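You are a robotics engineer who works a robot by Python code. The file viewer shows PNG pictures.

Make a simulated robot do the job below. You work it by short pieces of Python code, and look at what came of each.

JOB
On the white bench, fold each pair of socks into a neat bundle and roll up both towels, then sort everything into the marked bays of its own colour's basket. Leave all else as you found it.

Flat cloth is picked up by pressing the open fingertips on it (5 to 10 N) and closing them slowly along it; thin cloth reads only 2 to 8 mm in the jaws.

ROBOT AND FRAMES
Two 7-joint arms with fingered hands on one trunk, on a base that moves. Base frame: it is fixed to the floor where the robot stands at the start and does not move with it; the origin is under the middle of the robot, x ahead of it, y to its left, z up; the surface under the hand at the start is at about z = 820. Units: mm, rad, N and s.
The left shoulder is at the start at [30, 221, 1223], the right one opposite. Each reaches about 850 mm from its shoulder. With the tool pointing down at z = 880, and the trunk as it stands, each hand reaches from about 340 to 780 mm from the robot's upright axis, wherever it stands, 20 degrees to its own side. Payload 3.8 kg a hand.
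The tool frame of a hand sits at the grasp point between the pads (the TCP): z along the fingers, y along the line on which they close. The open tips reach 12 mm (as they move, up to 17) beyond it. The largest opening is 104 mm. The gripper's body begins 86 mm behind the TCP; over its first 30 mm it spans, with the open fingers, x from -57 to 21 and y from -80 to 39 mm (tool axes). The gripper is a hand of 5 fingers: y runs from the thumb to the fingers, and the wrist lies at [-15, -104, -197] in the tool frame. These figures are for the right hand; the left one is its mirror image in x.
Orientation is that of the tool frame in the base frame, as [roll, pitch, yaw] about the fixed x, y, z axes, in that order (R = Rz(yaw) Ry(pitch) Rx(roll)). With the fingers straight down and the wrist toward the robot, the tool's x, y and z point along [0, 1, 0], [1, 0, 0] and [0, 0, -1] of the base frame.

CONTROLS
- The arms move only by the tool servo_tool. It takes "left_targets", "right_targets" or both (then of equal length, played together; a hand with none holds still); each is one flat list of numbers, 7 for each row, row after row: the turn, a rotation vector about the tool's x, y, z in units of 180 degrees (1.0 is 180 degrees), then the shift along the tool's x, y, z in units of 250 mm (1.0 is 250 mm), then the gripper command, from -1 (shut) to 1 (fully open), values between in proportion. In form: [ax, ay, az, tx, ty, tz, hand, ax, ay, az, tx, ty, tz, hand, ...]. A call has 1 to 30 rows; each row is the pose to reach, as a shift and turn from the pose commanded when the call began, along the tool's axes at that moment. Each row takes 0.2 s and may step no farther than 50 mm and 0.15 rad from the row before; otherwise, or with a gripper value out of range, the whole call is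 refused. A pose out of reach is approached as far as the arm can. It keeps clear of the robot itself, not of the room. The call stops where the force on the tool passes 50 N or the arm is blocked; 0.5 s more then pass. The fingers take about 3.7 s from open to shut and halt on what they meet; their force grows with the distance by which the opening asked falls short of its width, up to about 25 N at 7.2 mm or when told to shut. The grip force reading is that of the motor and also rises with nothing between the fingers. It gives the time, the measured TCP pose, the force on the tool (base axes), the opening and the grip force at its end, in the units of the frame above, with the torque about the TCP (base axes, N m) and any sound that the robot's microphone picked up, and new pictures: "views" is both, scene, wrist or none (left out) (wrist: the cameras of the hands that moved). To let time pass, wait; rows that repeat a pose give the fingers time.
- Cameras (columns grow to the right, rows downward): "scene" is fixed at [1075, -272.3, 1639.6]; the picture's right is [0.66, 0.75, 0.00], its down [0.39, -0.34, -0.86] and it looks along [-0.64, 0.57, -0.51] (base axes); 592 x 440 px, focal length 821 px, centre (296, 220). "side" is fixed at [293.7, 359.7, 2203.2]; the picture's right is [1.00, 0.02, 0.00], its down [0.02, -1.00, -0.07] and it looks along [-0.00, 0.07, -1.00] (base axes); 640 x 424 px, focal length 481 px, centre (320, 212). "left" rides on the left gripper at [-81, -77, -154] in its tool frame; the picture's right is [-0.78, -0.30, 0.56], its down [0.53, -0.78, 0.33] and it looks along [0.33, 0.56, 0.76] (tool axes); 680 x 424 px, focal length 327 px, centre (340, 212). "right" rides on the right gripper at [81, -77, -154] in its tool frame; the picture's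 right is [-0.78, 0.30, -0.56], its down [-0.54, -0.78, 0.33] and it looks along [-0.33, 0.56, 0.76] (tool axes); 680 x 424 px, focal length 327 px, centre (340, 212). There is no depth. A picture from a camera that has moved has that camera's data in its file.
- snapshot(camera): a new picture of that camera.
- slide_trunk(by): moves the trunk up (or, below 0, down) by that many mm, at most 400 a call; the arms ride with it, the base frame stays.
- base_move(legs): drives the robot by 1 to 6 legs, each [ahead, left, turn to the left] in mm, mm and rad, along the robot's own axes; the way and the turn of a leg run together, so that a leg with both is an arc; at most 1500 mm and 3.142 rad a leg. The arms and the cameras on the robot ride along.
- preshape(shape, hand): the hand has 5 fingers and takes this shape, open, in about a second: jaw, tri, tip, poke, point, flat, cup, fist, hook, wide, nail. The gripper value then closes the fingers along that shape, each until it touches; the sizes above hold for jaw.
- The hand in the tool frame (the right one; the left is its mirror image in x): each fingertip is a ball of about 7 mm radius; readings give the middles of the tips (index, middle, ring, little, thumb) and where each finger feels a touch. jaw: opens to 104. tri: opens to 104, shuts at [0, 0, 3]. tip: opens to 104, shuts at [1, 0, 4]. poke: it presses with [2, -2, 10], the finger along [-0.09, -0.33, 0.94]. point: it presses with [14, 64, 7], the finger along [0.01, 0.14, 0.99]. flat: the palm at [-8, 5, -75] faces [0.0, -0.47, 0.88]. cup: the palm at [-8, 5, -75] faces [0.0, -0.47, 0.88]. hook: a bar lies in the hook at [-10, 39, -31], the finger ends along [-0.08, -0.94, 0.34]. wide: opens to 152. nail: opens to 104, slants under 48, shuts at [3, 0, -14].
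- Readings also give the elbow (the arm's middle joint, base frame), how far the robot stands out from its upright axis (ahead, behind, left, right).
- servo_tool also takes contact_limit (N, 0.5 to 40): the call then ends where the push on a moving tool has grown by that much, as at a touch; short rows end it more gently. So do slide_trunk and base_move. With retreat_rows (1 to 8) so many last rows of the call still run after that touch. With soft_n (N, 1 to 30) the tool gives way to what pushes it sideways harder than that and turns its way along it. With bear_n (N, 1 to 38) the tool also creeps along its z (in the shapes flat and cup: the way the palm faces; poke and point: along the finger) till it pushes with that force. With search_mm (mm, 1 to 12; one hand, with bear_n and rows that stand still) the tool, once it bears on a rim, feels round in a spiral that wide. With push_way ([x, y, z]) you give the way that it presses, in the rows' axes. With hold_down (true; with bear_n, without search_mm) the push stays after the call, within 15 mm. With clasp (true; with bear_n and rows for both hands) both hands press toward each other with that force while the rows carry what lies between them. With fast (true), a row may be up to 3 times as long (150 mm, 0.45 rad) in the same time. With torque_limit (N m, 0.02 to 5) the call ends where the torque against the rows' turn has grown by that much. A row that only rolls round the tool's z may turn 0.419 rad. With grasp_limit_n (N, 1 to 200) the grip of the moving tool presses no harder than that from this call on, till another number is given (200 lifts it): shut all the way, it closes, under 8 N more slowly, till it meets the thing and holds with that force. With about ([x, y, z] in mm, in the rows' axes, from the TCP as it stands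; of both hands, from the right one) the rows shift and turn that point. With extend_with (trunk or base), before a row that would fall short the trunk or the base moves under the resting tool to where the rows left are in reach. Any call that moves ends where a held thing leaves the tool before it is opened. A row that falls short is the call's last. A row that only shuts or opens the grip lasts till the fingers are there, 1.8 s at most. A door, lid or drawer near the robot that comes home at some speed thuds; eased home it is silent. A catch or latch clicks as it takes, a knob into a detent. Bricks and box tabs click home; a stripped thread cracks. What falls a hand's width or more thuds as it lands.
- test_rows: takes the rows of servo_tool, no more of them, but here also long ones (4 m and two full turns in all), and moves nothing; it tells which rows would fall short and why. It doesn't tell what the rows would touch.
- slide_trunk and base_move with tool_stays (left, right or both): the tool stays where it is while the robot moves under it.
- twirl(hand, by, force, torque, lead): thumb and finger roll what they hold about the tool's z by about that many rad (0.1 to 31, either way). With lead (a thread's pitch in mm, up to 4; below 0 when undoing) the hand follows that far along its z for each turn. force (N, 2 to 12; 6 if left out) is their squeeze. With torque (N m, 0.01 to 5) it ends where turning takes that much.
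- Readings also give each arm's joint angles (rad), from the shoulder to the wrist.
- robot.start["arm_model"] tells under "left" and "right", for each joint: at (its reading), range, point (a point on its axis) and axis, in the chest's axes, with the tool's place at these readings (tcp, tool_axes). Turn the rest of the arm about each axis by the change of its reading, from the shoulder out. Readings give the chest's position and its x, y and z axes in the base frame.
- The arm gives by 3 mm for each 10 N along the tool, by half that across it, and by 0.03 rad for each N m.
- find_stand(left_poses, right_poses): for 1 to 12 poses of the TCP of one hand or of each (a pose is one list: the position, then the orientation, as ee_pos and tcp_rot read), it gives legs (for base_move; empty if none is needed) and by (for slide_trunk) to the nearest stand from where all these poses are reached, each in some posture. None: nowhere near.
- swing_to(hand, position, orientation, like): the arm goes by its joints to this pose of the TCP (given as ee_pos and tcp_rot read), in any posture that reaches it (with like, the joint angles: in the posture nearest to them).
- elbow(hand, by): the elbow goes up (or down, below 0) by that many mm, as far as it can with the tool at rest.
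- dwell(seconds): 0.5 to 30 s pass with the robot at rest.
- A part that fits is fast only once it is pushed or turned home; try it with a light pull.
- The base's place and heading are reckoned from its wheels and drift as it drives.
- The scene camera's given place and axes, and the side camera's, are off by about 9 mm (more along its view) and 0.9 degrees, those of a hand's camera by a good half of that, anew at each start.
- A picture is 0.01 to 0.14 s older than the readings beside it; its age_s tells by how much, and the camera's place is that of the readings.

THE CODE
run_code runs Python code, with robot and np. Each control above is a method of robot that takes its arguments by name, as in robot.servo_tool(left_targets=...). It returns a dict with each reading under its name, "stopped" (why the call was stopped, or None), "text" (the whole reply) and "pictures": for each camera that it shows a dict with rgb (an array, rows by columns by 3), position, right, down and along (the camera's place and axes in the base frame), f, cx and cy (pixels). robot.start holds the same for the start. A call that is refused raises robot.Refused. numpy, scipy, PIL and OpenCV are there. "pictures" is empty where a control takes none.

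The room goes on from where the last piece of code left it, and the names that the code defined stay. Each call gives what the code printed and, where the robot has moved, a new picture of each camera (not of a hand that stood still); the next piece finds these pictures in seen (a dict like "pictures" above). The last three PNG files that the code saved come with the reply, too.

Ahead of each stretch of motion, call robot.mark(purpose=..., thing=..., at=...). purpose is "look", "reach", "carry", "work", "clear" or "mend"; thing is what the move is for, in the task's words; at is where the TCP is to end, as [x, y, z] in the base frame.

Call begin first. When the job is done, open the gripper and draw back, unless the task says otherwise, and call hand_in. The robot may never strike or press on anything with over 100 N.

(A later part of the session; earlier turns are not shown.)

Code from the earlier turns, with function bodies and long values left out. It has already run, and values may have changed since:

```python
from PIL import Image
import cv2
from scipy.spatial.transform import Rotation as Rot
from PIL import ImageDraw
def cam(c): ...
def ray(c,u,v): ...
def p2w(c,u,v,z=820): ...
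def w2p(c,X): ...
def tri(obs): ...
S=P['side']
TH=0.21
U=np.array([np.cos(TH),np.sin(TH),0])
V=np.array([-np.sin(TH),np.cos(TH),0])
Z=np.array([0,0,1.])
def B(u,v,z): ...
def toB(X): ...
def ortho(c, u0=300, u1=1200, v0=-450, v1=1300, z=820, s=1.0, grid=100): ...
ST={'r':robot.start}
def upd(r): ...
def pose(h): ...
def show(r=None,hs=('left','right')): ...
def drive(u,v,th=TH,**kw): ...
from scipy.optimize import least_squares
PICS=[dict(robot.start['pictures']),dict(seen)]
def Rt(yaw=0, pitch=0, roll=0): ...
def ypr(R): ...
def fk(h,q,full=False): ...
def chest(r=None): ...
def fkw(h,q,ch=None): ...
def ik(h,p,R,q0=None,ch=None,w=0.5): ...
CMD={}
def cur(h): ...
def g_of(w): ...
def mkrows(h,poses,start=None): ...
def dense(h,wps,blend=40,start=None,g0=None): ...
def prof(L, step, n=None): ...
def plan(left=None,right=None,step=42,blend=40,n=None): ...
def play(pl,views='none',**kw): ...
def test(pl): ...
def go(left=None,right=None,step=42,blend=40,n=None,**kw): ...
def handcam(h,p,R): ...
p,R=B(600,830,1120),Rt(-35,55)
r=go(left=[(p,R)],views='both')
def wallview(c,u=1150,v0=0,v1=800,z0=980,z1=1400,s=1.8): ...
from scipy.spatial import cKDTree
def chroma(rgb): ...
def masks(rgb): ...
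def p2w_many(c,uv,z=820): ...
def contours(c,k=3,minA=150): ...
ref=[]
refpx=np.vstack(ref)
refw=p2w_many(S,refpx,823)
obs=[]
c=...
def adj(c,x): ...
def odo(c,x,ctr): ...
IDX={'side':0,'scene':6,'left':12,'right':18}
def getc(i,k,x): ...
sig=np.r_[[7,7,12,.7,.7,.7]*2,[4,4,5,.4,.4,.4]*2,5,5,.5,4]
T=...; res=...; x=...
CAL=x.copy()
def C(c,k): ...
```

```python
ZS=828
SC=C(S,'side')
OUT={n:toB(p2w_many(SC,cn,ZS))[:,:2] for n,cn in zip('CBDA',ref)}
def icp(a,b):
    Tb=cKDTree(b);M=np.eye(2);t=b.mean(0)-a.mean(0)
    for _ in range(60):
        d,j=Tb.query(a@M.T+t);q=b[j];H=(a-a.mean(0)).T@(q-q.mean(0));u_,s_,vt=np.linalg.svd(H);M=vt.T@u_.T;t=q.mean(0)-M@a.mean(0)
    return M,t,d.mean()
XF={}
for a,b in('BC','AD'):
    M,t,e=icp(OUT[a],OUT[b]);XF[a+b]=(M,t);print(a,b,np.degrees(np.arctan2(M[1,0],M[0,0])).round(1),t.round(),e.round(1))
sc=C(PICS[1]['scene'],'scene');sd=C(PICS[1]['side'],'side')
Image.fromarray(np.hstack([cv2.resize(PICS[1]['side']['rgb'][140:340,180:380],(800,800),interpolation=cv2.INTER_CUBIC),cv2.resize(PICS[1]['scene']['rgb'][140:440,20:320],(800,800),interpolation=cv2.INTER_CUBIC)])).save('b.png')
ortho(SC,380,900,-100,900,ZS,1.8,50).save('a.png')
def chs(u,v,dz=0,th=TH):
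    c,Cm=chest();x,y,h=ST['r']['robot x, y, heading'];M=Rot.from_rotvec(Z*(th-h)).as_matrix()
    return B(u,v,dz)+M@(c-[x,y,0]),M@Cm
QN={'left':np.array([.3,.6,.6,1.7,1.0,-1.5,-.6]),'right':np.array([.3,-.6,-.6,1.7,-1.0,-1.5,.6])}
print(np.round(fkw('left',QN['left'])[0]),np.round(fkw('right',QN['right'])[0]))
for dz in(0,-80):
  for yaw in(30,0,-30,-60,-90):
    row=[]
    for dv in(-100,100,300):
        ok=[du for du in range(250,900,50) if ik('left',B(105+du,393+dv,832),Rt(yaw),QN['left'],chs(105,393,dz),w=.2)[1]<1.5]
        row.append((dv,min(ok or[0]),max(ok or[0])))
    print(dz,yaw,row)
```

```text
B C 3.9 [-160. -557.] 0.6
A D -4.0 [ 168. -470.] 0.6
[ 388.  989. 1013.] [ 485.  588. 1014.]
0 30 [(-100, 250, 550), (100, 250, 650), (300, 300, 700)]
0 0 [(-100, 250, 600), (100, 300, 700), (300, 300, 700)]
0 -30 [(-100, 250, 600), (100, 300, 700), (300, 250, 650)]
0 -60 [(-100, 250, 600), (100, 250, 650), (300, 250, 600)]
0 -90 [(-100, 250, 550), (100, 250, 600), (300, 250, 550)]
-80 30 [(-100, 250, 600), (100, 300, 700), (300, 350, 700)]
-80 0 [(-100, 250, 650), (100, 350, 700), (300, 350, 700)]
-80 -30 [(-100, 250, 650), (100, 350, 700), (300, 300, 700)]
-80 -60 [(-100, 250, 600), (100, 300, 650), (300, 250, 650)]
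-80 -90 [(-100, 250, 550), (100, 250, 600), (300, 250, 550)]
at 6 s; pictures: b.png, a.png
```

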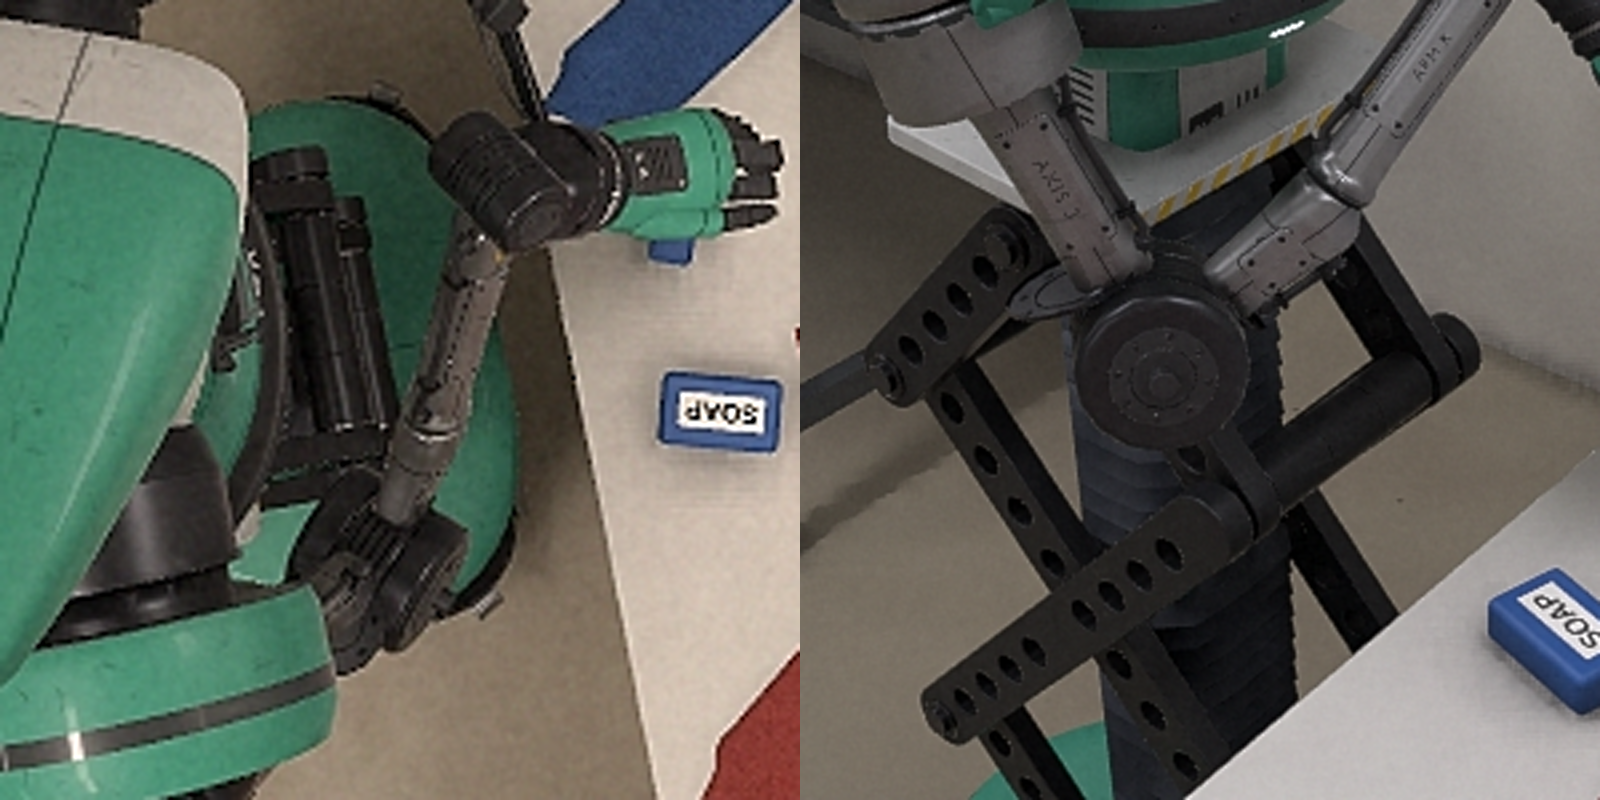

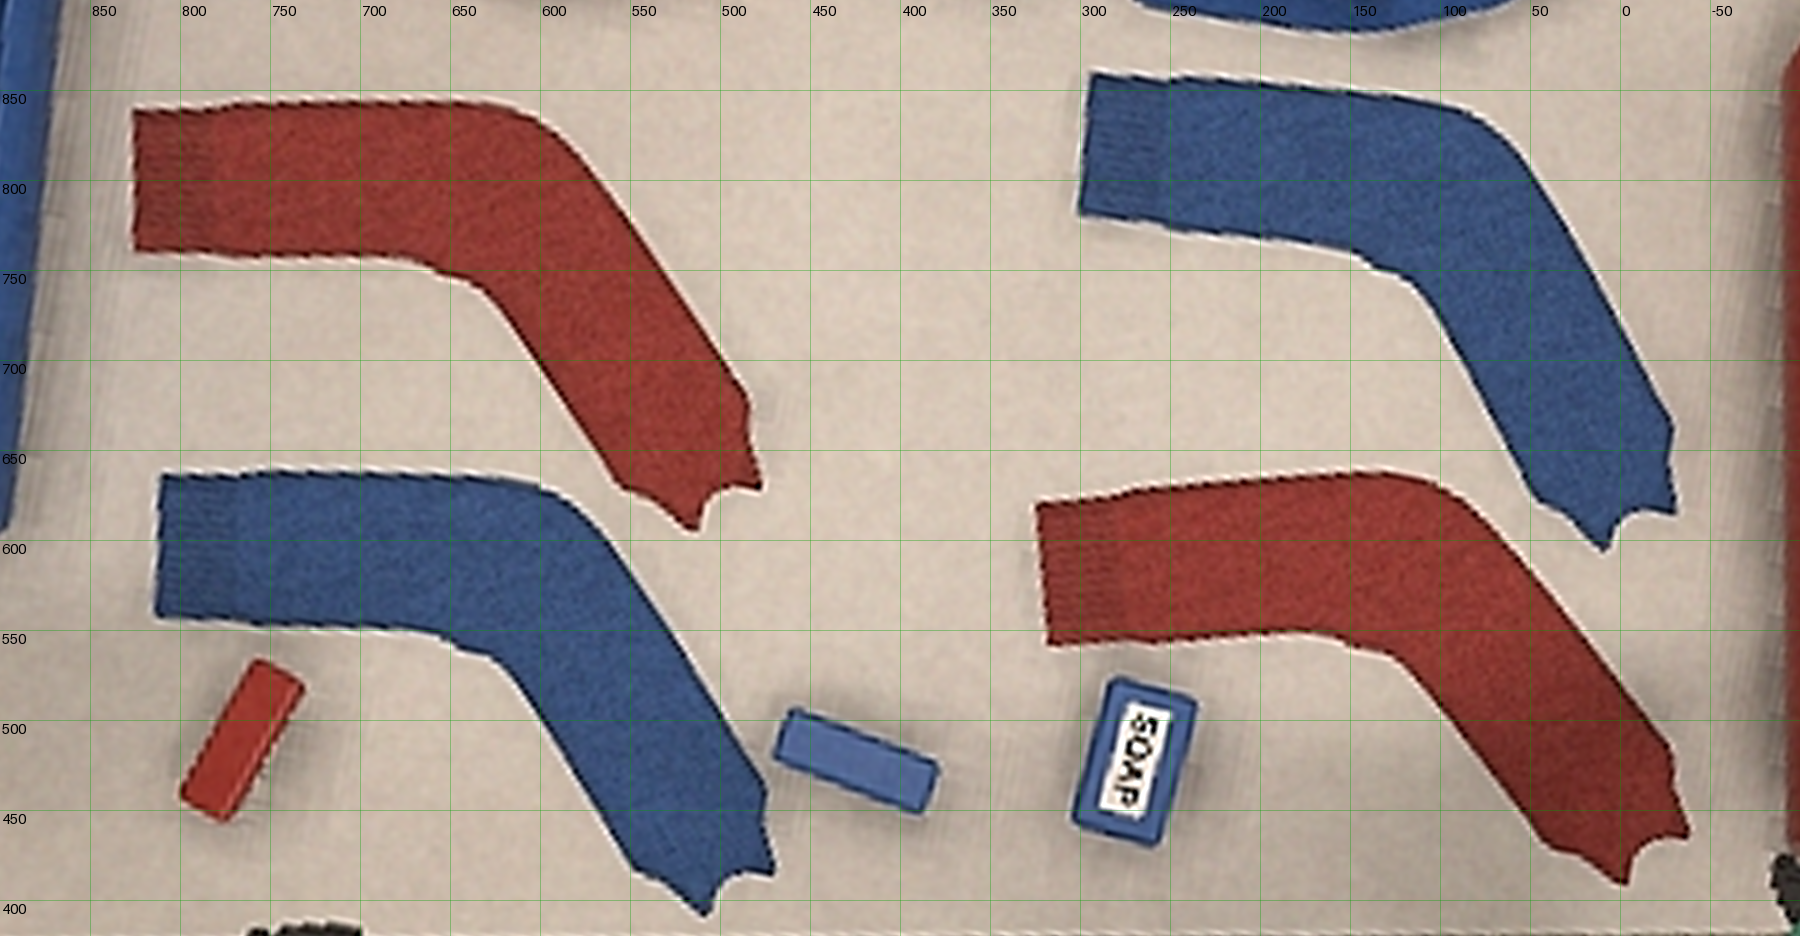

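```python
print(toB(tri([(sd,272.5,242.5),(sc,192,329)])[0]),tri([(sd,272.5,242.5),(sc,192,329)])[1])
print(toB(tri([(sd,265,192),(sc,263,271)])[0]),tri([(sd,265,192),(sc,263,271)])[1])
test(plan(left=[(B(800,790,920),Rt(0)),(B(800,790,830),Rt(0))],right=[(B(655,522,920),Rt(34)),(B(655,522,830),Rt(34))]))
def P6(p,R): return [float(a) for a in p]+[float(a) for a in Rot.from_matrix(R).as_euler('xyz')]
for nm,h,p,R in [('soap','right',B(1035,55,840),Rt(0,30)),('soap0','right',B(1035,55,840),Rt(0,0)),('cream','right',B(950,362,840),Rt(0,10))]:
    r=robot.find_stand(**{h+'_poses':[P6(p,R)]});print(nm,{k:v for k,v in r.items() if k!='pictures'})
```

```text
[219.31406862 313.58194147 784.86061895] [[-2.0, 2.6], [5.7, -0.1]]
[236.07162703 467.11321042 825.84824356] [[0.2, -0.2], [-0.5, 0.0]]
TEST 13 rows: left hand would fall short: row 13 (row 13: the arm is stretched; short by 9.0 mm and 0.0 rad; the last pose is in reach with the trunk moved by -100.0 mm; with extend_with the robot looks for a place from which the rows are in reach)
left fingertips at the last pose, as now bent (base frame): [[676.0, 947.0, 827.0], [673.0, 964.0, 825.0], [671.0, 981.0, 829.0], [665.0, 995.0, 848.0], [560.0, 928.0, 828.0]]
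right fingertips at the last pose, as now bent (base frame): [[568.0, 693.0, 827.0], [581.0, 682.0, 826.0], [593.0, 670.0, 830.0], [602.0, 658.0, 849.0], [491.0, 604.0, 828.0]]
soap {'stopped': None, 'text': 'legs: [[150.0, -150.0, 0.0], [0.0, 0.0, 0.262]]\nby: -100.0', 'legs': [[150.0, -150.0, 0.0], [0.0, 0.0, 0.262]], 'by': -100.0}
soap0 {'stopped': None, 'text': 'legs: [[75.0, -300.0, 0.0], [0.0, 0.0, 1.047]]\nby: -200.0', 'legs': [[75.0, -300.0, 0.0], [0.0, 0.0, 1.047]], 'by': -200.0}
cream {'stopped': None, 'text': 'legs: [[75.0, 0.0, 0.0], [0.0, 0.0, 0.262]]\nby: -200.0', 'legs': [[75.0, 0.0, 0.0], [0.0, 0.0, 0.262]], 'by': -200.0}
at 6 s; pictures: scene, side
```

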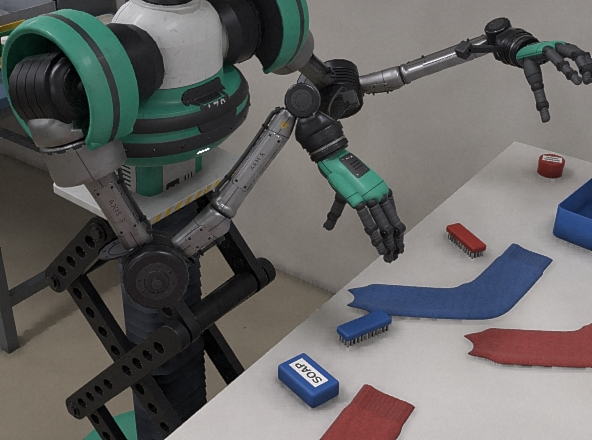

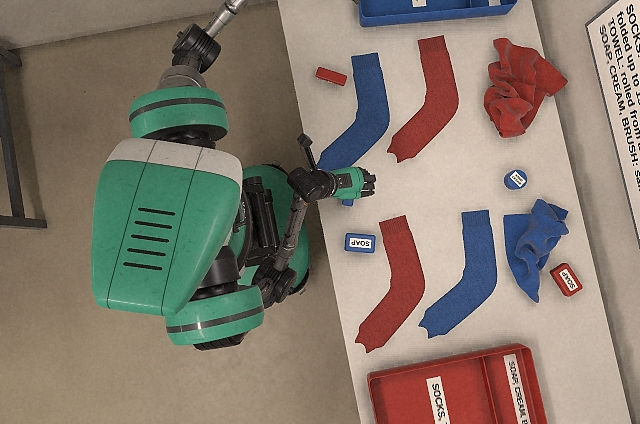

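```python
pl_=B(800,792,0);pr_=B(656,521,0)
robot.mark(purpose='reach',thing='red sock',at=(pl_+Z*832).tolist())
r=drive(145,410);CMD.clear();show()
pl=plan(left=[(B(760,800,960),Rt(0),g_of(60)),(pl_+Z*868,Rt(0),g_of(50))],right=[(B(630,510,930),Rt(30),g_of(60)),(pr_+Z*868,Rt(34),g_of(50))])
test(pl)
r=play(pl,views='both');show()
print(r['left_fingertips'],r['right_fingertips'])
def tips(h,r=None):
    r=r or ST['r'];p=np.array(r[h+'_ee_pos']);R=Rot.from_euler('xyz',r[h+'_tcp_rot']).as_matrix()
    return toB(p+np.array(r[h+'_fingertips'])@R.T)
print(tips('left').round(),tips('right').round())
PICS.append(r['pictures'])
def ov(c,k,u0,u1,v0,v1,z=ZS,s=3,marks=(),grid=50):
    im=ortho(C(c,k) if k else c,u0,u1,v0,v1,z,s,grid);d=ImageDraw.Draw(im)
    for m in marks: x,y=(v1-m[1])*s,(u1-m[0])*s;d.ellipse([x-5,y-5,x+5,y+5],outline=(255,255,0),width=2)
    return im
def side_by(*ims):
    W=sum(i.width for i in ims);H=max(i.height for i in ims);o=Image.new('RGB',(W,H));x=0
    for i in ims:o.paste(i,(x,0));x+=i.width
    return o
side_by(ov(r['pictures']['left'],'left',680,920,650,900,marks=tips('left')),ov(r['pictures']['right'],'right',560,800,420,670,marks=tips('right'))).save('a.png')
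```

```text
t 7.2 stopped None | base [151. 411.] 0.208 chest [ 137.  410. 1226.]
  left uvz [ 646.   846.9 1117.7] rot [2.183, 0.003, 1.164] F [0.4, 0.3, -0.1] w 103.7 g 0.0 q [ 0.09  0.76  0.59  1.62  2.03 -1.08 -1.07] elb [ 203.  844. 1024.]
  right uvz [507.4 450.6 989. ] rot [-3.141, 0.006, 1.791] F [0.7, 0.4, 0.0] w 103.7 g 0.0 q [ 0.36 -0.1  -0.85  2.2  -0.36 -2.    0.64] elb [278. 238. 953.]
TEST 13 rows: every row is in reach
left fingertips at the last pose, as now bent (base frame): [[674.0, 946.0, 867.0], [672.0, 963.0, 866.0], [669.0, 980.0, 870.0], [663.0, 994.0, 889.0], [558.0, 928.0, 868.0]]
right fingertips at the last pose, as now bent (base frame): [[568.0, 691.0, 867.0], [581.0, 680.0, 866.0], [593.0, 668.0, 870.0], [602.0, 657.0, 889.0], [491.0, 603.0, 868.0]]
TXT ["left joints allow a turn about the tool's z of: [0.698, -1.396]", "right joints allow a turn about the tool's z of: [1.047, -1.396]"]
t 10.3 stopped None | base [150. 411.] 0.208 chest [ 135.  409. 1226.]
  left uvz [798.1 791.1 870. ] rot [3.141, 0.002, 1.779] F [0.2, -0.2, -0.1] w 49.9 g 0.1 q [ 0.87  0.65 -0.55  1.02  0.8  -0.97  0.04] elb [ 365.  795. 1073.]
  right uvz [654.3 520.6 869.4] rot [3.135, 0.0, 2.377] F [0.1, -0.1, 0.3] w 50.6 g 0.1 q [ 0.78  0.08 -0.97  1.46  0.39 -1.2   0.4 ] elb [ 380.  189. 1013.]
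[[-6.0, 31.7, 4.4], [11.1, 31.4, 5.0], [26.9, 33.3, -0.6], [41.2, 33.8, -11.3], [0.5, -33.8, 3.1]] [[6.1, 32.0, 3.6], [-11.7, 32.0, 4.6], [-27.6, 33.6, 0.0], [-42.1, 34.8, -12.1], [0.7, -33.3, 2.9]]
[[830. 785. 866.]
 [830. 802. 865.]
 [831. 818. 871.]
 [832. 832. 881.]
 [764. 792. 867.]] [[677. 544. 866.]
 [687. 529. 865.]
 [698. 517. 870.]
 [707. 505. 882.]
 [626. 503. 866.]]
at 10 s; pictures: scene, right, left, side, a.png
```

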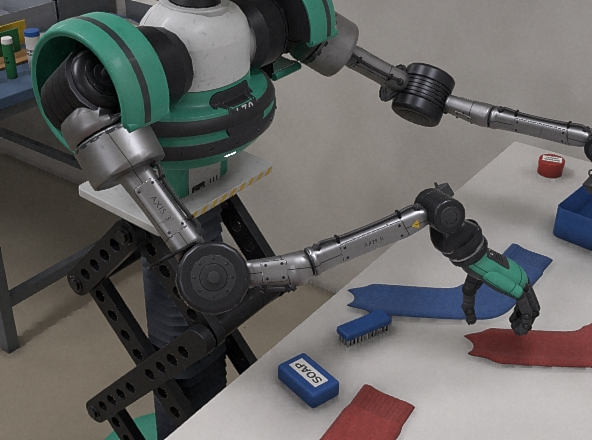

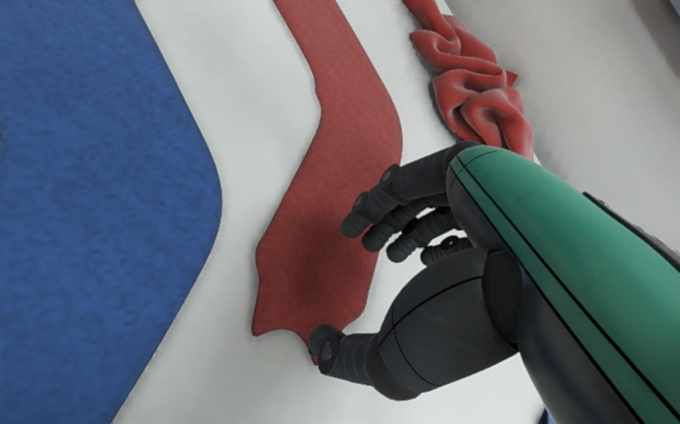

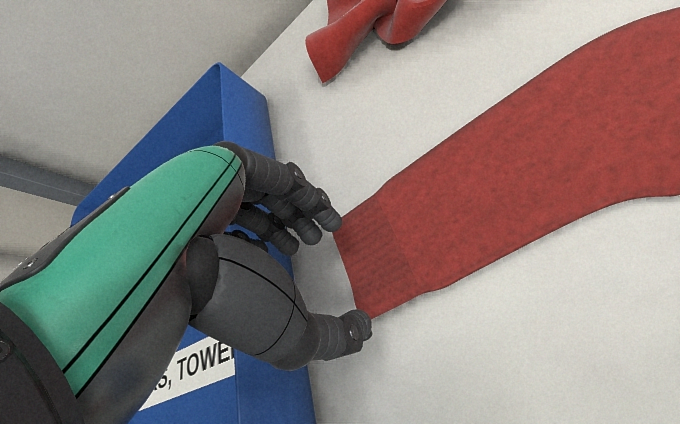

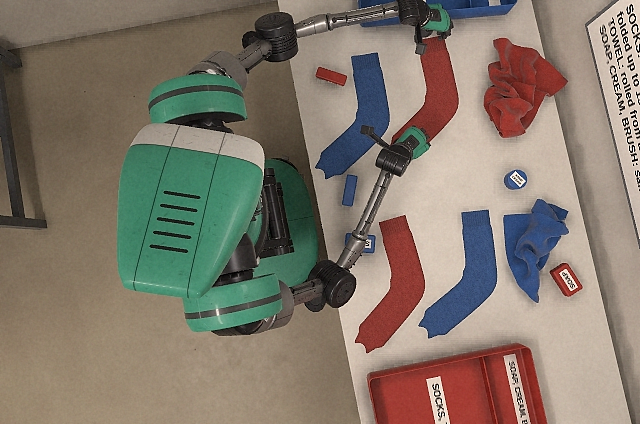

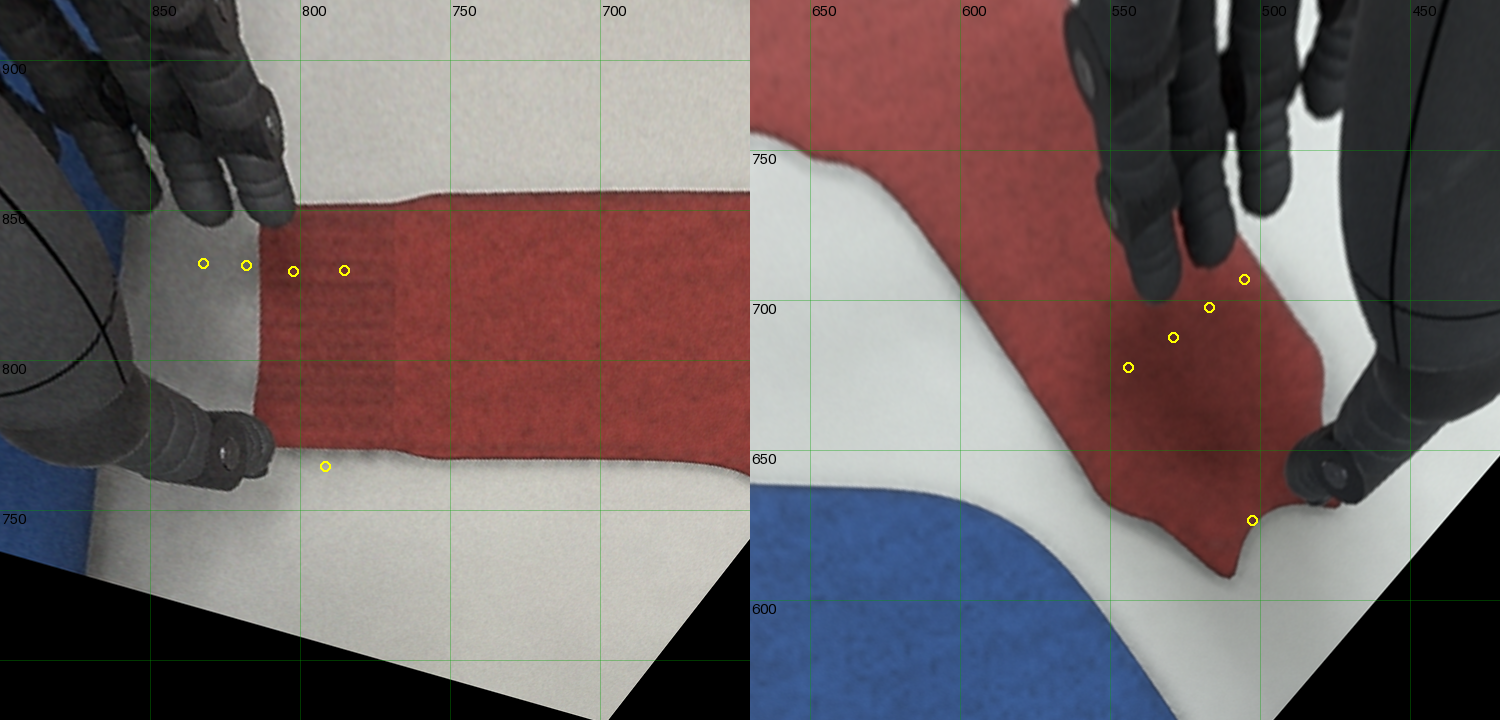

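```python
def tipsw(h,r):
    p=np.array(r[h+'_ee_pos']);R=Rot.from_euler('xyz',r[h+'_tcp_rot']).as_matrix();return p+np.array(r[h+'_fingertips'])@R.T
def tipview(h,r,box=(270,150,430,430),k=4):
    c=r['pictures'][h];im=Image.fromarray(c['rgb']).crop(box).resize(((box[2]-box[0])*k,(box[3]-box[1])*k),Image.BICUBIC).point(lambda a:int(255*(a/255)**.6));d=ImageDraw.Draw(im)
    for cc,col in((c,(255,255,0)),(C(c,h),(0,255,0))):
        for X in tipsw(h,r):
            q=(w2p(cc,X)-box[:2])*k;rad=7*327/np.linalg.norm(X-cc['position'])*k
            d.ellipse([q[0]-rad,q[1]-rad,q[0]+rad,q[1]+rad],outline=col)
    return im
R3=ST['r']
side_by(tipview('left',R3,(260,170,400,380)),tipview('right',R3,(290,170,430,380))).save('a.png')
```

```text
at 10 s; pictures: a.png
```

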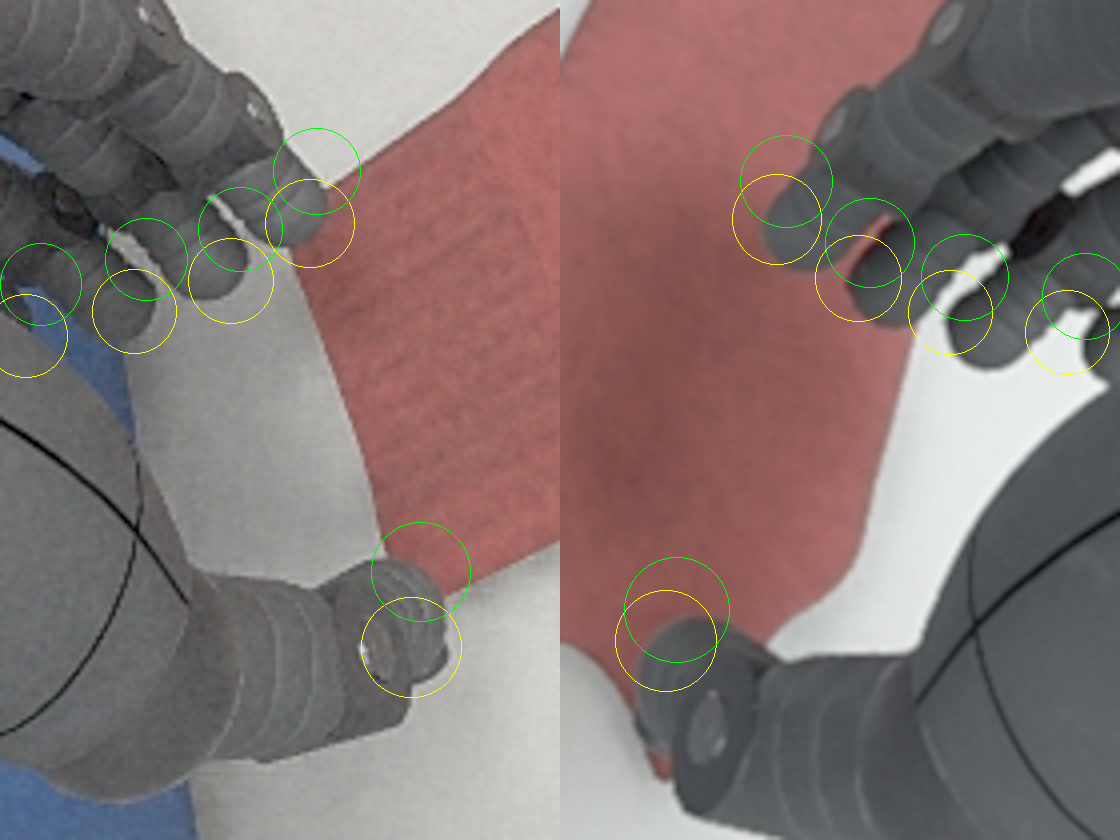

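```python
TIPOBS={'left':(np.array([[288,207],[207,259],[115,300],[399,637]])/4+[260,170]),'right':((np.array([[808,227],[892,285],[988,327],[687,667]])-[560,0])/4+[290,170])}
for k in('left','right'):
    c=PICS[3][k];pts=[]
    for col,cn in contours(c):
        if len(cn)<10: continue
        w=p2w_many(c,cn,828);d,_=T.query(w[:,:2])
        if np.median(d)<25 : pts.append(cn[d<22])
    pts=np.vstack(pts)[::6];obs.append((3,k,pts));print(k,len(pts))
NO=len(obs)
def getc2(n,i,k,x):
    c=adj(PICS[i][k],x[IDX[k]:IDX[k]+6])
    if k in('left','right'):
        if i==0: c=odo(c,x[24:27],np.zeros(3))
        if i==3: c=odo(c,x[28:31],B(150,410,0))
        c['position']=c['position']+x[31+3*n:34+3*n]
    return c
sig=np.r_[[7,7,12,.7,.7,.7]*2,[4,4,5,.4,.4,.4]*2,5,5,.5,6,2,2,.2,[2.5]*(3*NO)]
x=np.r_[CAL[:28],np.zeros(3+3*NO)]
for it in range(12):
    z=823+x[27];rw=p2w_many(getc(0,'side',x),refpx,z)[:,:2];T=cKDTree(rw);cor=[]
    for n,(i,k,pts) in enumerate(obs):
        w=p2w_many(getc2(n,i,k,x),pts,z)[:,:2];d,j=T.query(w)
        t=rw[np.clip(j+6,0,len(rw)-1)]-rw[np.clip(j-6,0,len(rw)-1)];t/=np.linalg.norm(t,axis=1)[:,None]+1e-9
        cor.append((j,np.c_[t[:,1],-t[:,0]]))
    def res(x,split=False):
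        z=823+x[27];rw=p2w_many(getc(0,'side',x),refpx,z)[:,:2];o=[]
        for m,((i,k,pts),(j,n)) in enumerate(zip(obs,cor)):
            e=((p2w_many(getc2(m,i,k,x),pts,z)[:,:2]-rw[j])*n).sum(1)
            o.append(e if split else np.sign(e)*np.sqrt(2*(np.sqrt(1+(e/2)**2)-1))*np.sqrt(25/len(pts)))
        for h in('left','right'):
            o.append((w2p(adj(R3['pictures'][h],x[IDX[h]:IDX[h]+6]),tipsw(h,R3)[[0,1,2,4]])-TIPOBS[h]).ravel()/2)
        return o if split else np.r_[np.concatenate(o),x/sig]
    x=least_squares(res,x).x
print(x[:31].round(2),x[31:].reshape(-1,3).round(1));print([float(np.round(np.median(abs(e)),1)) for e in res(x,True)])
CAL=x.copy();ZS=823+x[27];SC=C(S,'side')
OUT={n:toB(p2w_many(SC,cn,ZS))[:,:2] for n,cn in zip('CBDA',ref)}
r=R3
side_by(ov(r['pictures']['left'],'left',680,920,650,900,z=ZS,marks=list(tips('left'))+list(OUT['B'][::25])),ov(r['pictures']['right'],'right',560,800,420,670,z=ZS,marks=list(tips('right'))+list(OUT['B'][::25]))).save('a.png')
```

```text
left 221
right 456
[ 1.320e+00  1.460e+00 -1.010e+00 -1.900e-01  2.600e-01  4.000e-02
  2.580e+00 -6.780e+00  1.502e+01  3.500e-01  8.100e-01 -4.500e-01
  2.740e+00  2.160e+00  3.700e+00 -3.700e-01 -1.000e-02  7.100e-01
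 -4.350e+00 -1.320e+00  1.009e+01 -4.000e-01  3.400e-01  4.700e-01
 -1.500e-01 -1.880e+00  1.000e-01  3.790e+00 -2.090e+00  3.600e-01
  2.500e-01] [[-0.   0.   0. ]
 [ 1.   1.8  2.6]
 [-1.  -2.2 -0.4]
 [ 3.2 -0.6  2. ]
 [ 0.9 -3.2 -2.2]
 [-0.4  3.  -6.2]
 [-6.1  5.2 -0.8]
 [ 2.8 -4.6  4. ]]
[0.8, 0.7, 0.4, 0.5, 0.8, 0.5, 0.5, 0.5, 0.6, 0.8]
at 10 s; pictures: a.png
```

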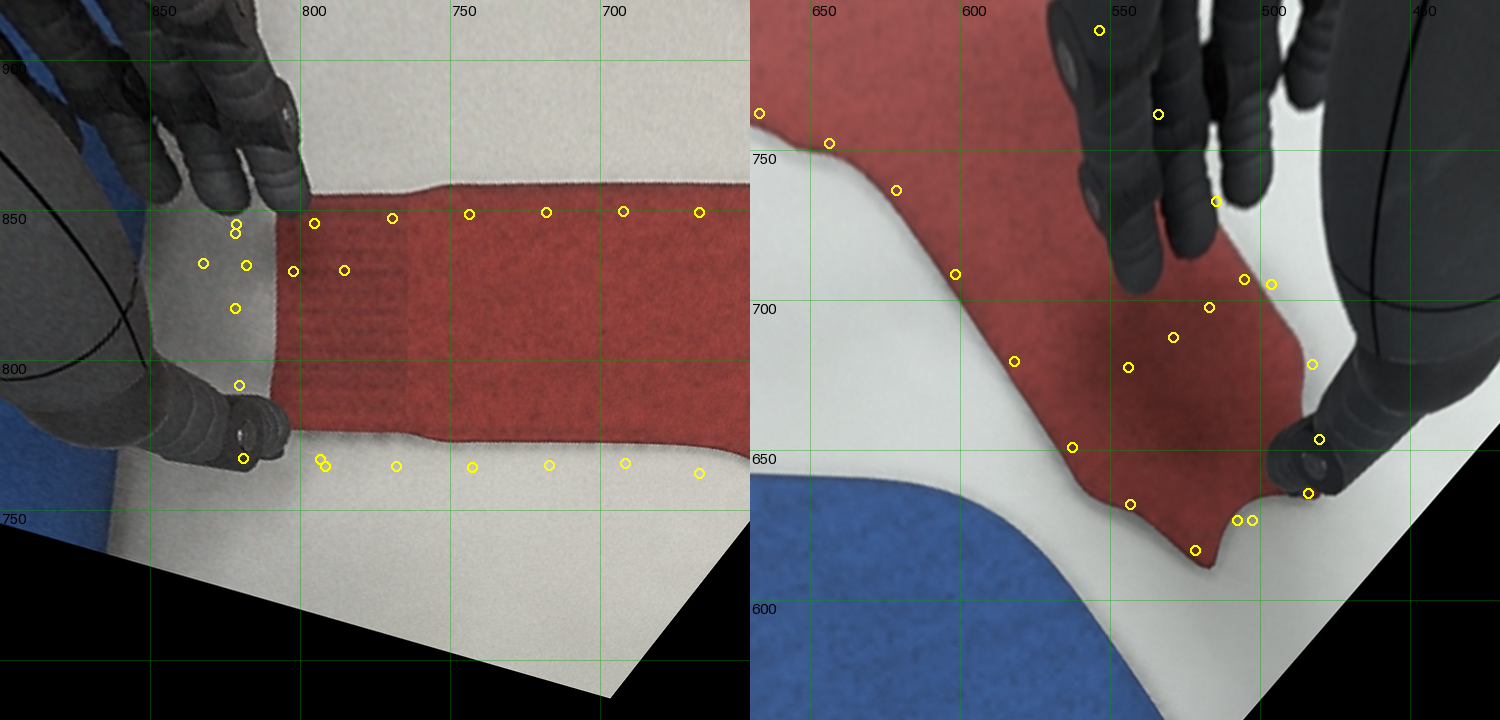

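```python
def hold(hs,gs,**kw):
    # rows that stand still while the grip goes through gs
    pl={h:[(cur(h)[0],cur(h)[1],g) for g in (gs[h] if isinstance(gs,dict) else gs)] for h in hs}
    return play(pl,**kw)
GL=B(816,779,0);GRr=B(663,535,0)
r=go(left=[(GL+Z*858,Rt(0),g_of(46)),(GL+Z*846,)],right=[(GRr+Z*858,Rt(34),g_of(46)),(GRr+Z*846,)],step=15,blend=8);show()
r=hold(('left','right'),[g_of(46)]*5,bear_n=7,views='wrist');show()
print(tips('left').round(1),tips('right').round(1)); print(r['text'])
```

```text
TXT ["left joints allow a turn about the tool's z of: [0.524, -1.222]", "right joints allow a turn about the tool's z of: [1.047, -1.222]"]
t 11.4 stopped None | base [150. 411.] 0.208 chest [ 135.  409. 1226.]
  left uvz [814.2 778.4 848.1] rot [3.139, 0.002, 1.779] F [0.3, 0.1, 0.1] w 46.0 g 0.1 q [ 0.92  0.56 -0.57  0.87  0.78 -0.9   0.  ] elb [ 382.  773. 1073.]
  right uvz [662.  534.7 847.8] rot [3.135, 0.0, 2.376] F [0.1, -0.1, 0.2] w 45.8 g 0.0 q [ 0.79  0.03 -0.99  1.34  0.36 -1.13  0.4 ] elb [ 380.  204. 1014.]
TXT ["left joints allow a turn about the tool's z of: [0.349, -1.222]", "right joints allow a turn about the tool's z of: [0.873, -1.222]"]
t 12.9 stopped None | base [150. 411.] 0.208 chest [ 135.  409. 1226.]
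  left uvz [814.7 778.3 834.8] rot [3.135, 0.002, 1.78] F [0.2, 0.0, 2.2] w 45.8 g 0.0 q [ 0.91  0.55 -0.57  0.83  0.78 -0.86 -0.02] elb [ 383.  769. 1070.]
  right uvz [661.4 534.5 834.2] rot [3.133, 0.0, 2.377] F [0.4, 0.3, 0.1] w 45.8 g 0.1 q [ 0.77  0.03 -0.99  1.32  0.35 -1.09  0.4 ] elb [ 377.  206. 1011.]
[[844.1 771.7 831. ]
 [844.8 789.4 830.8]
 [845.8 805.6 835.1]
 [847.9 819.9 846.4]
 [784.  778.8 831.4]] [[682.9 555.9 830.4]
 [692.3 542.8 830.1]
 [703.1 529.6 835.1]
 [711.8 518.3 846.4]
 [636.3 516.9 830.9]]
clock: 12.9
left_ee_pos: [634.6, 931.0, 834.8]
left_tcp_rot: [3.135, 0.002, 1.78]
left_force: [0.2, 0.0, 2.2]
left_mean force: [0.1, 0.02, 0.5]
left_wrist_torque: [0.03, -0.07, 0.0]
left_grip_width: 45.8
left_grasp_force: 0.0
left_shape: jaw
left_fingertips: [[-6.5, 29.3, 4.0], [11.2, 30.0, 4.2], [27.4, 31.0, -0.2], [41.6, 33.2, -11.5], [0.5, -30.8, 3.2]]
left_joint angles: [0.913, 0.545, -0.567, 0.829, 0.78, -0.864, -0.019]
left_elbow: [214.0, 831.9, 1069.9]
right_ee_pos: [535.5, 660.6, 834.2]
right_tcp_rot: [3.133, 0.0, 2.377]
right_force: [0.4, 0.3, 0.1]
right_mean force: [0.16, 0.19, 0.21]
right_wrist_torque: [-0.05, 0.05, 0.01]
right_grip_width: 45.8
right_grasp_force: 0.1
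right_shape: jaw
right_fingertips: [[5.7, 29.8, 4.1], [-10.4, 30.2, 4.4], [-27.4, 31.8, -0.6], [-41.7, 32.7, -11.9], [-0.4, -30.7, 3.0]]
right_joint angles: [0.773, 0.026, -0.993, 1.316, 0.354, -1.093, 0.396]
right_elbow: [326.1, 279.9, 1011.1]
left joints allow a turn about the tool's z of: [0.349, -1.222]
right joints allow a turn about the tool's z of: [0.873, -1.222]
trunk travel left (down, up): [-297.0, 159.0]
robot x, y, heading: [61.4, 433.0, 0.208]
stands out: [730.0, 360.0, 450.0, 330.0]
chest position: [46.4, 428.2, 1225.6]
chest axes: [[0.9752, 0.2104, -0.0683], [-0.2109, 0.9775, 0.0], [0.0668, 0.0144, 0.9977]]
at 13 s; pictures: scene, right, left, side
```

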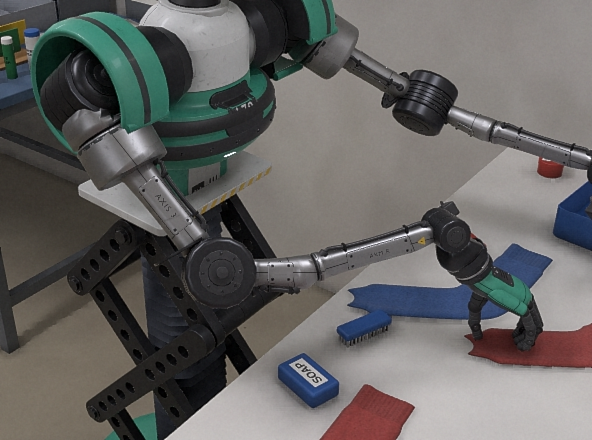

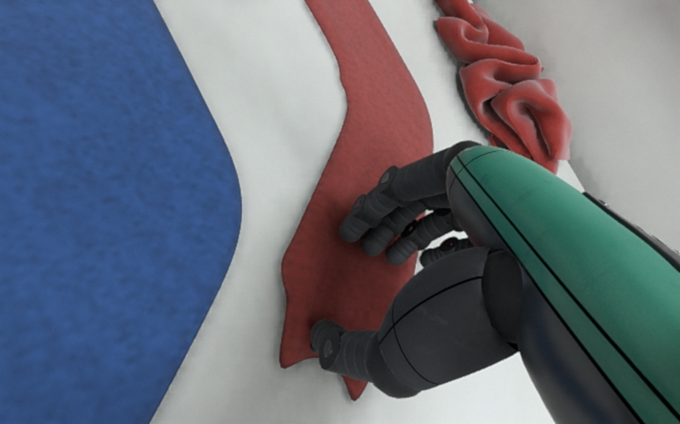

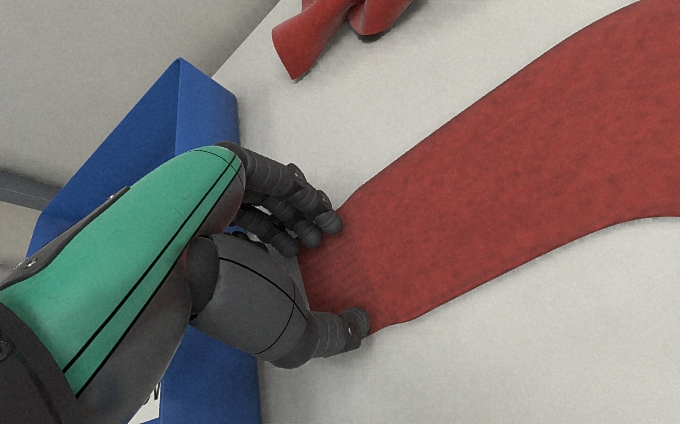

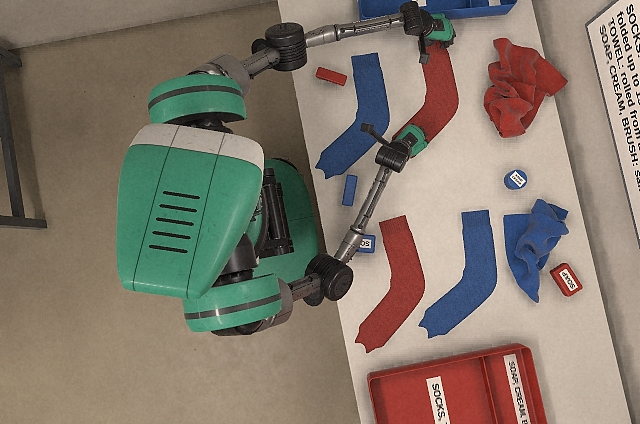

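```python
r=hold(('left','right'),[g_of(46)]*6,bear_n=7);show()
r=hold(('left','right'),[g_of(w) for w in(39,32,25,18,11,0,0)],bear_n=7,views='wrist');show()
print(tips('left').round(1),tips('right').round(1)); print([l for l in r['text'].split('\n') if 'touch' in l or 'feel' in l])
```

```text
TXT ["left joints allow a turn about the tool's z of: [0.349, -1.047]", "right joints allow a turn about the tool's z of: [0.873, -1.222]"]
t 14.7 stopped None | base [150. 411.] 0.208 chest [ 133.  408. 1226.]
  left uvz [814.6 777.8 834.4] rot [3.128, 0.002, 1.78] F [-0.5, -0.3, 7.3] w 45.1 g 0.1 q [ 0.91  0.54 -0.56  0.83  0.78 -0.85 -0.02] elb [ 383.  768. 1070.]
  right uvz [661.2 534.7 830.4] rot [3.126, 0.002, 2.377] F [0.4, -0.3, 6.9] w 46.5 g 0.1 q [ 0.77  0.02 -1.    1.31  0.35 -1.08  0.4 ] elb [ 376.  206. 1010.]
TXT ["left joints allow a turn about the tool's z of: [0.349, -1.047]", "right joints allow a turn about the tool's z of: [0.873, -1.222]"]
t 18.2 stopped None | base [150. 411.] 0.208 chest [ 133.  408. 1226.]
  left uvz [814.  778.3 833.5] rot [3.129, 0.002, 1.782] F [-0.7, 1.4, 8.4] w 8.7 g 25.1 q [ 0.91  0.54 -0.56  0.82  0.78 -0.85 -0.02] elb [ 383.  768. 1070.]
  right uvz [661.5 534.8 829.6] rot [3.124, 0.0, 2.377] F [0.1, -0.9, 8.2] w 7.8 g 25.1 q [ 0.77  0.02 -0.99  1.3   0.35 -1.07  0.39] elb [ 375.  206. 1010.]
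[[827.6 770.8 830.4]
 [823.7 789.4 830.9]
 [822.  805.4 833.9]
 [823.3 820.4 845.7]
 [812.4 776.3 833.8]] [[668.3 546.  826.3]
 [673.9 530.4 827.6]
 [682.5 517.9 828.3]
 [692.1 505.  841.4]
 [659.8 535.9 830.6]]
[]
at 18 s; pictures: scene, right, left, side
```

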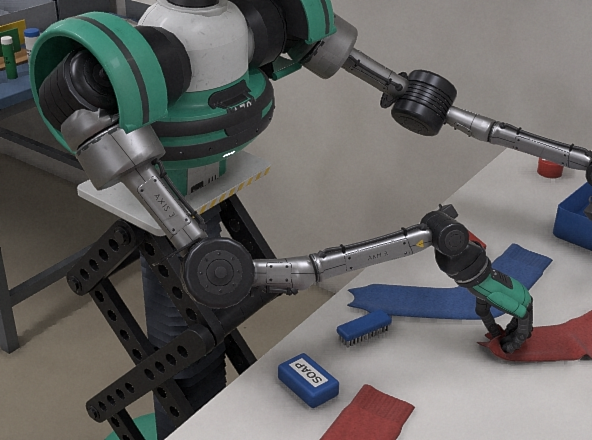

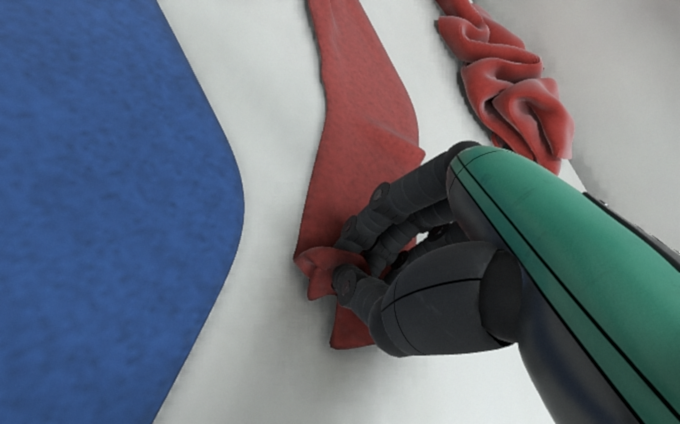

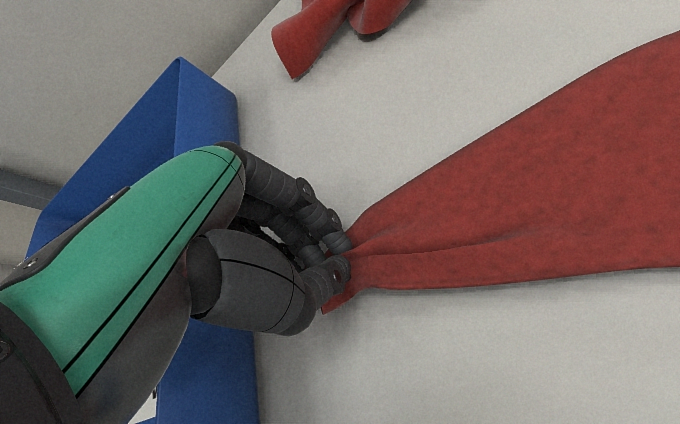

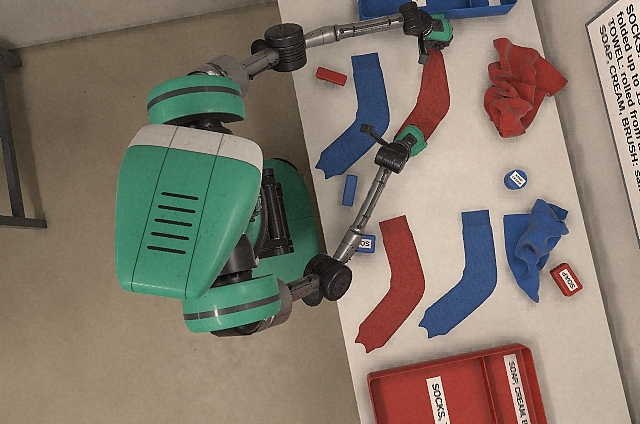

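```python
for a,b in('BC','AD'):
    M,t,e=icp(OUT[a],OUT[b]);XF[a+b]=(M,t)
def xf(k,p): M,t=XF[k];return M@np.array(p[:2],float)+t
def dirv(yaw): return np.array([np.cos(np.radians(yaw)),np.sin(np.radians(yaw))])
dl=xf('BC',(807,790));dr=xf('BC',np.array((664,530))+14*dirv(34));print(dl,dr)
sh=np.array([30,-18])
robot.mark(purpose='carry',thing='red sock',at=B(*dl,836).tolist())
pl=plan(left=[(B(808,776,900),),(B(760,690,965),),(B(*(dl+sh+[15,50]),965),Rt(4)),(B(*(dl+sh),940),)],
        right=[(B(672,540,897),),(B(625,440,962),),(B(*(dr+sh+[15,50]),962),Rt(38)),(B(*(dr+sh),938),)],step=36)
test(pl)
for h in pl: print(h,[np.round(toB(fkw(h,ik(h,p,R)[0])[2][3])) for p,R,g in pl[h][-1:]])
```

```text
[589.44316999 288.58542547] [475.71751447  27.96868676]
TEST 20 rows: every row is in reach
left fingertips at the last pose, as now bent (base frame): [[565.0, 391.0, 932.0], [557.0, 407.0, 933.0], [550.0, 422.0, 935.0], [548.0, 437.0, 947.0], [550.0, 392.0, 936.0]]
right fingertips at the last pose, as now bent (base frame): [[495.0, 129.0, 936.0], [506.0, 115.0, 937.0], [518.0, 105.0, 938.0], [531.0, 95.0, 951.0], [490.0, 117.0, 940.0]]
left [array([ 410.,  581., 1060.])]
right [array([172.,  43., 967.])]
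at 18 s; pictures: scene, side
```

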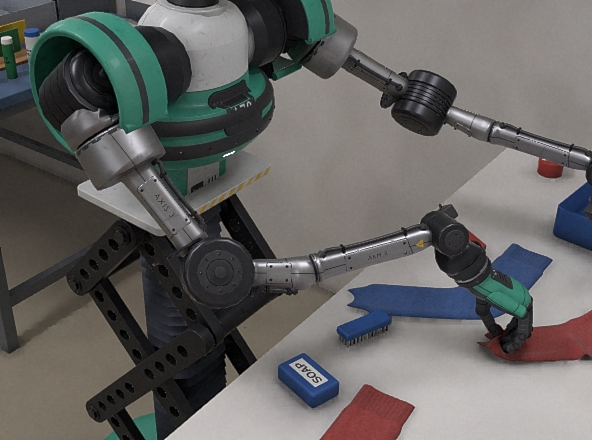

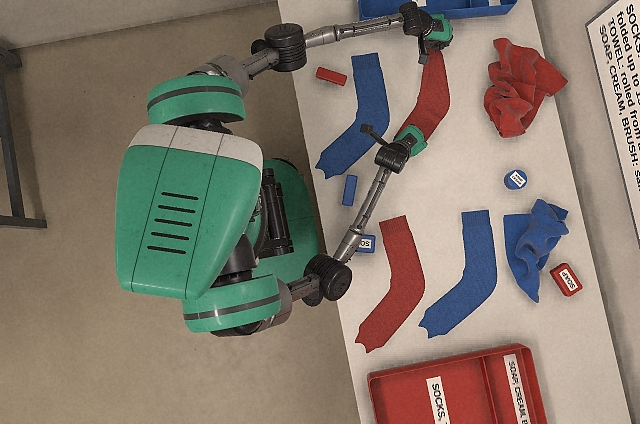

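```python
pl=plan(left=[(B(808,776,900),),(B(760,690,965),),(B(*(dl+sh+[15,50]),965),Rt(4)),(B(*(dl+sh),950),)],
        right=[(B(672,540,897),),(B(625,440,962),),(B(*(dr+sh+[15,50]),962),Rt(38)),(B(*(dr+sh),948),)],step=36)
r=play(pl,views='both');show()
```

```text
TXT ["left joints allow a turn about the tool's z of: [2.443, -0.873]", "right joints allow a turn about the tool's z of: [1.92, -2.793]"]
t 22.6 stopped None | base [150. 411.] 0.208 chest [ 135.  409. 1226.]
  left uvz [620.1 270.3 945.2] rot [-3.131, -0.002, 1.846] F [0.1, -0.5, -0.1] w 2.1 g 24.7 q [ 1.02 -0.08 -1.18  1.48  0.25 -1.71  1.25] elb [ 416.  581. 1065.]
  right uvz [505.6  10.9 949.1] rot [-3.129, 0.0, 2.443] F [0.0, 0.5, -0.1] w 6.0 g 24.9 q [-0.49  0.94  0.68  2.07  1.46 -1.3  -0.6 ] elb [ 112.  -58. 1078.]
at 23 s; pictures: scene, right, left, side
```

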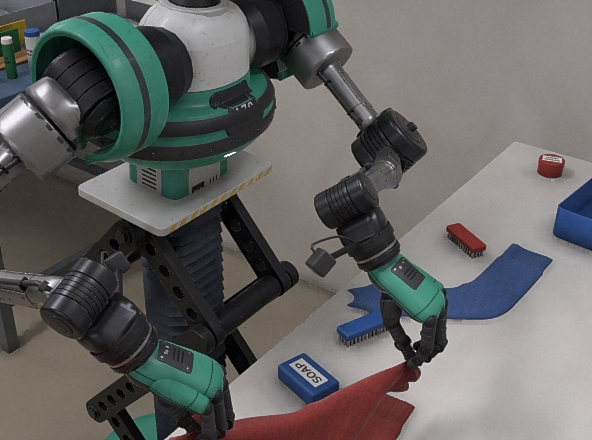

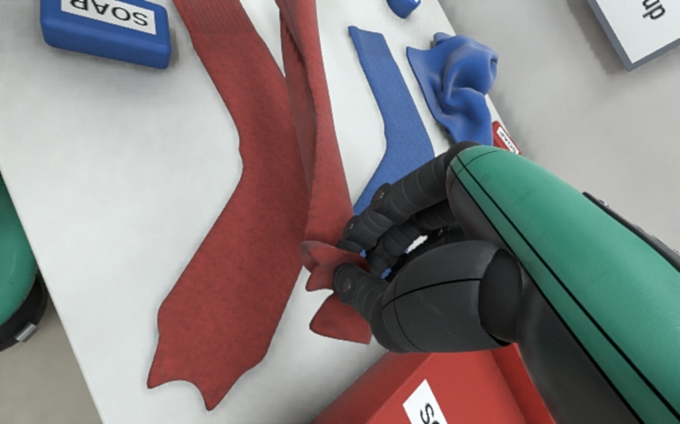

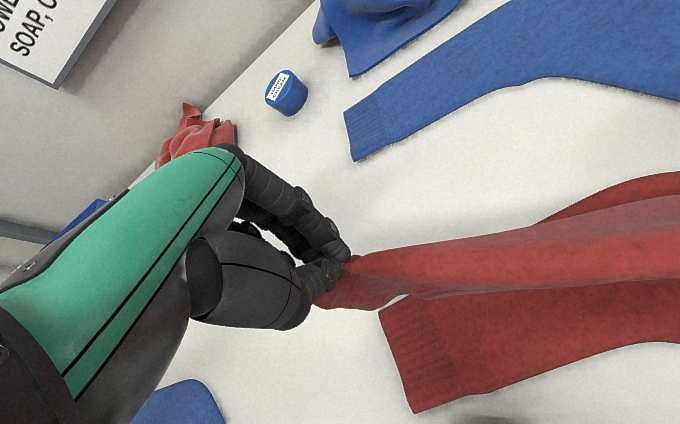

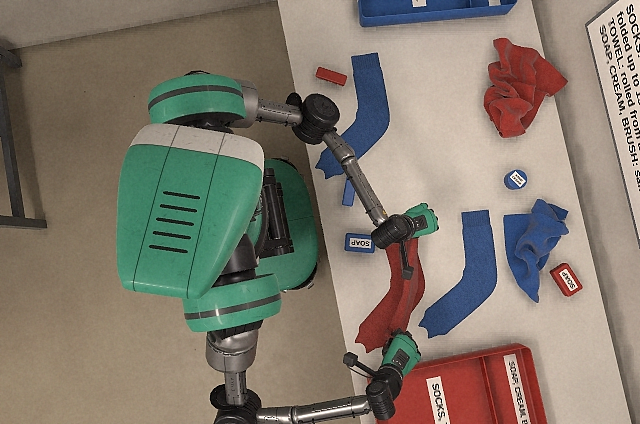

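```python
def zoom(c,box,k=4,g=0.8):
    return Image.fromarray(c['rgb']).crop(box).resize(((box[2]-box[0])*k,(box[3]-box[1])*k),Image.BICUBIC).point(lambda a:int(255*(a/255)**g))
side_by(zoom(seen['side'],(330,190,480,380),5),zoom(seen['scene'],(200,300,450,440),4)).save('a.png')
side_by(zoom(seen['left'],(280,150,680,424),2),zoom(seen['right'],(130,0,430,424),2)).save('b.png')
```

```text
at 23 s; pictures: a.png, b.png
```

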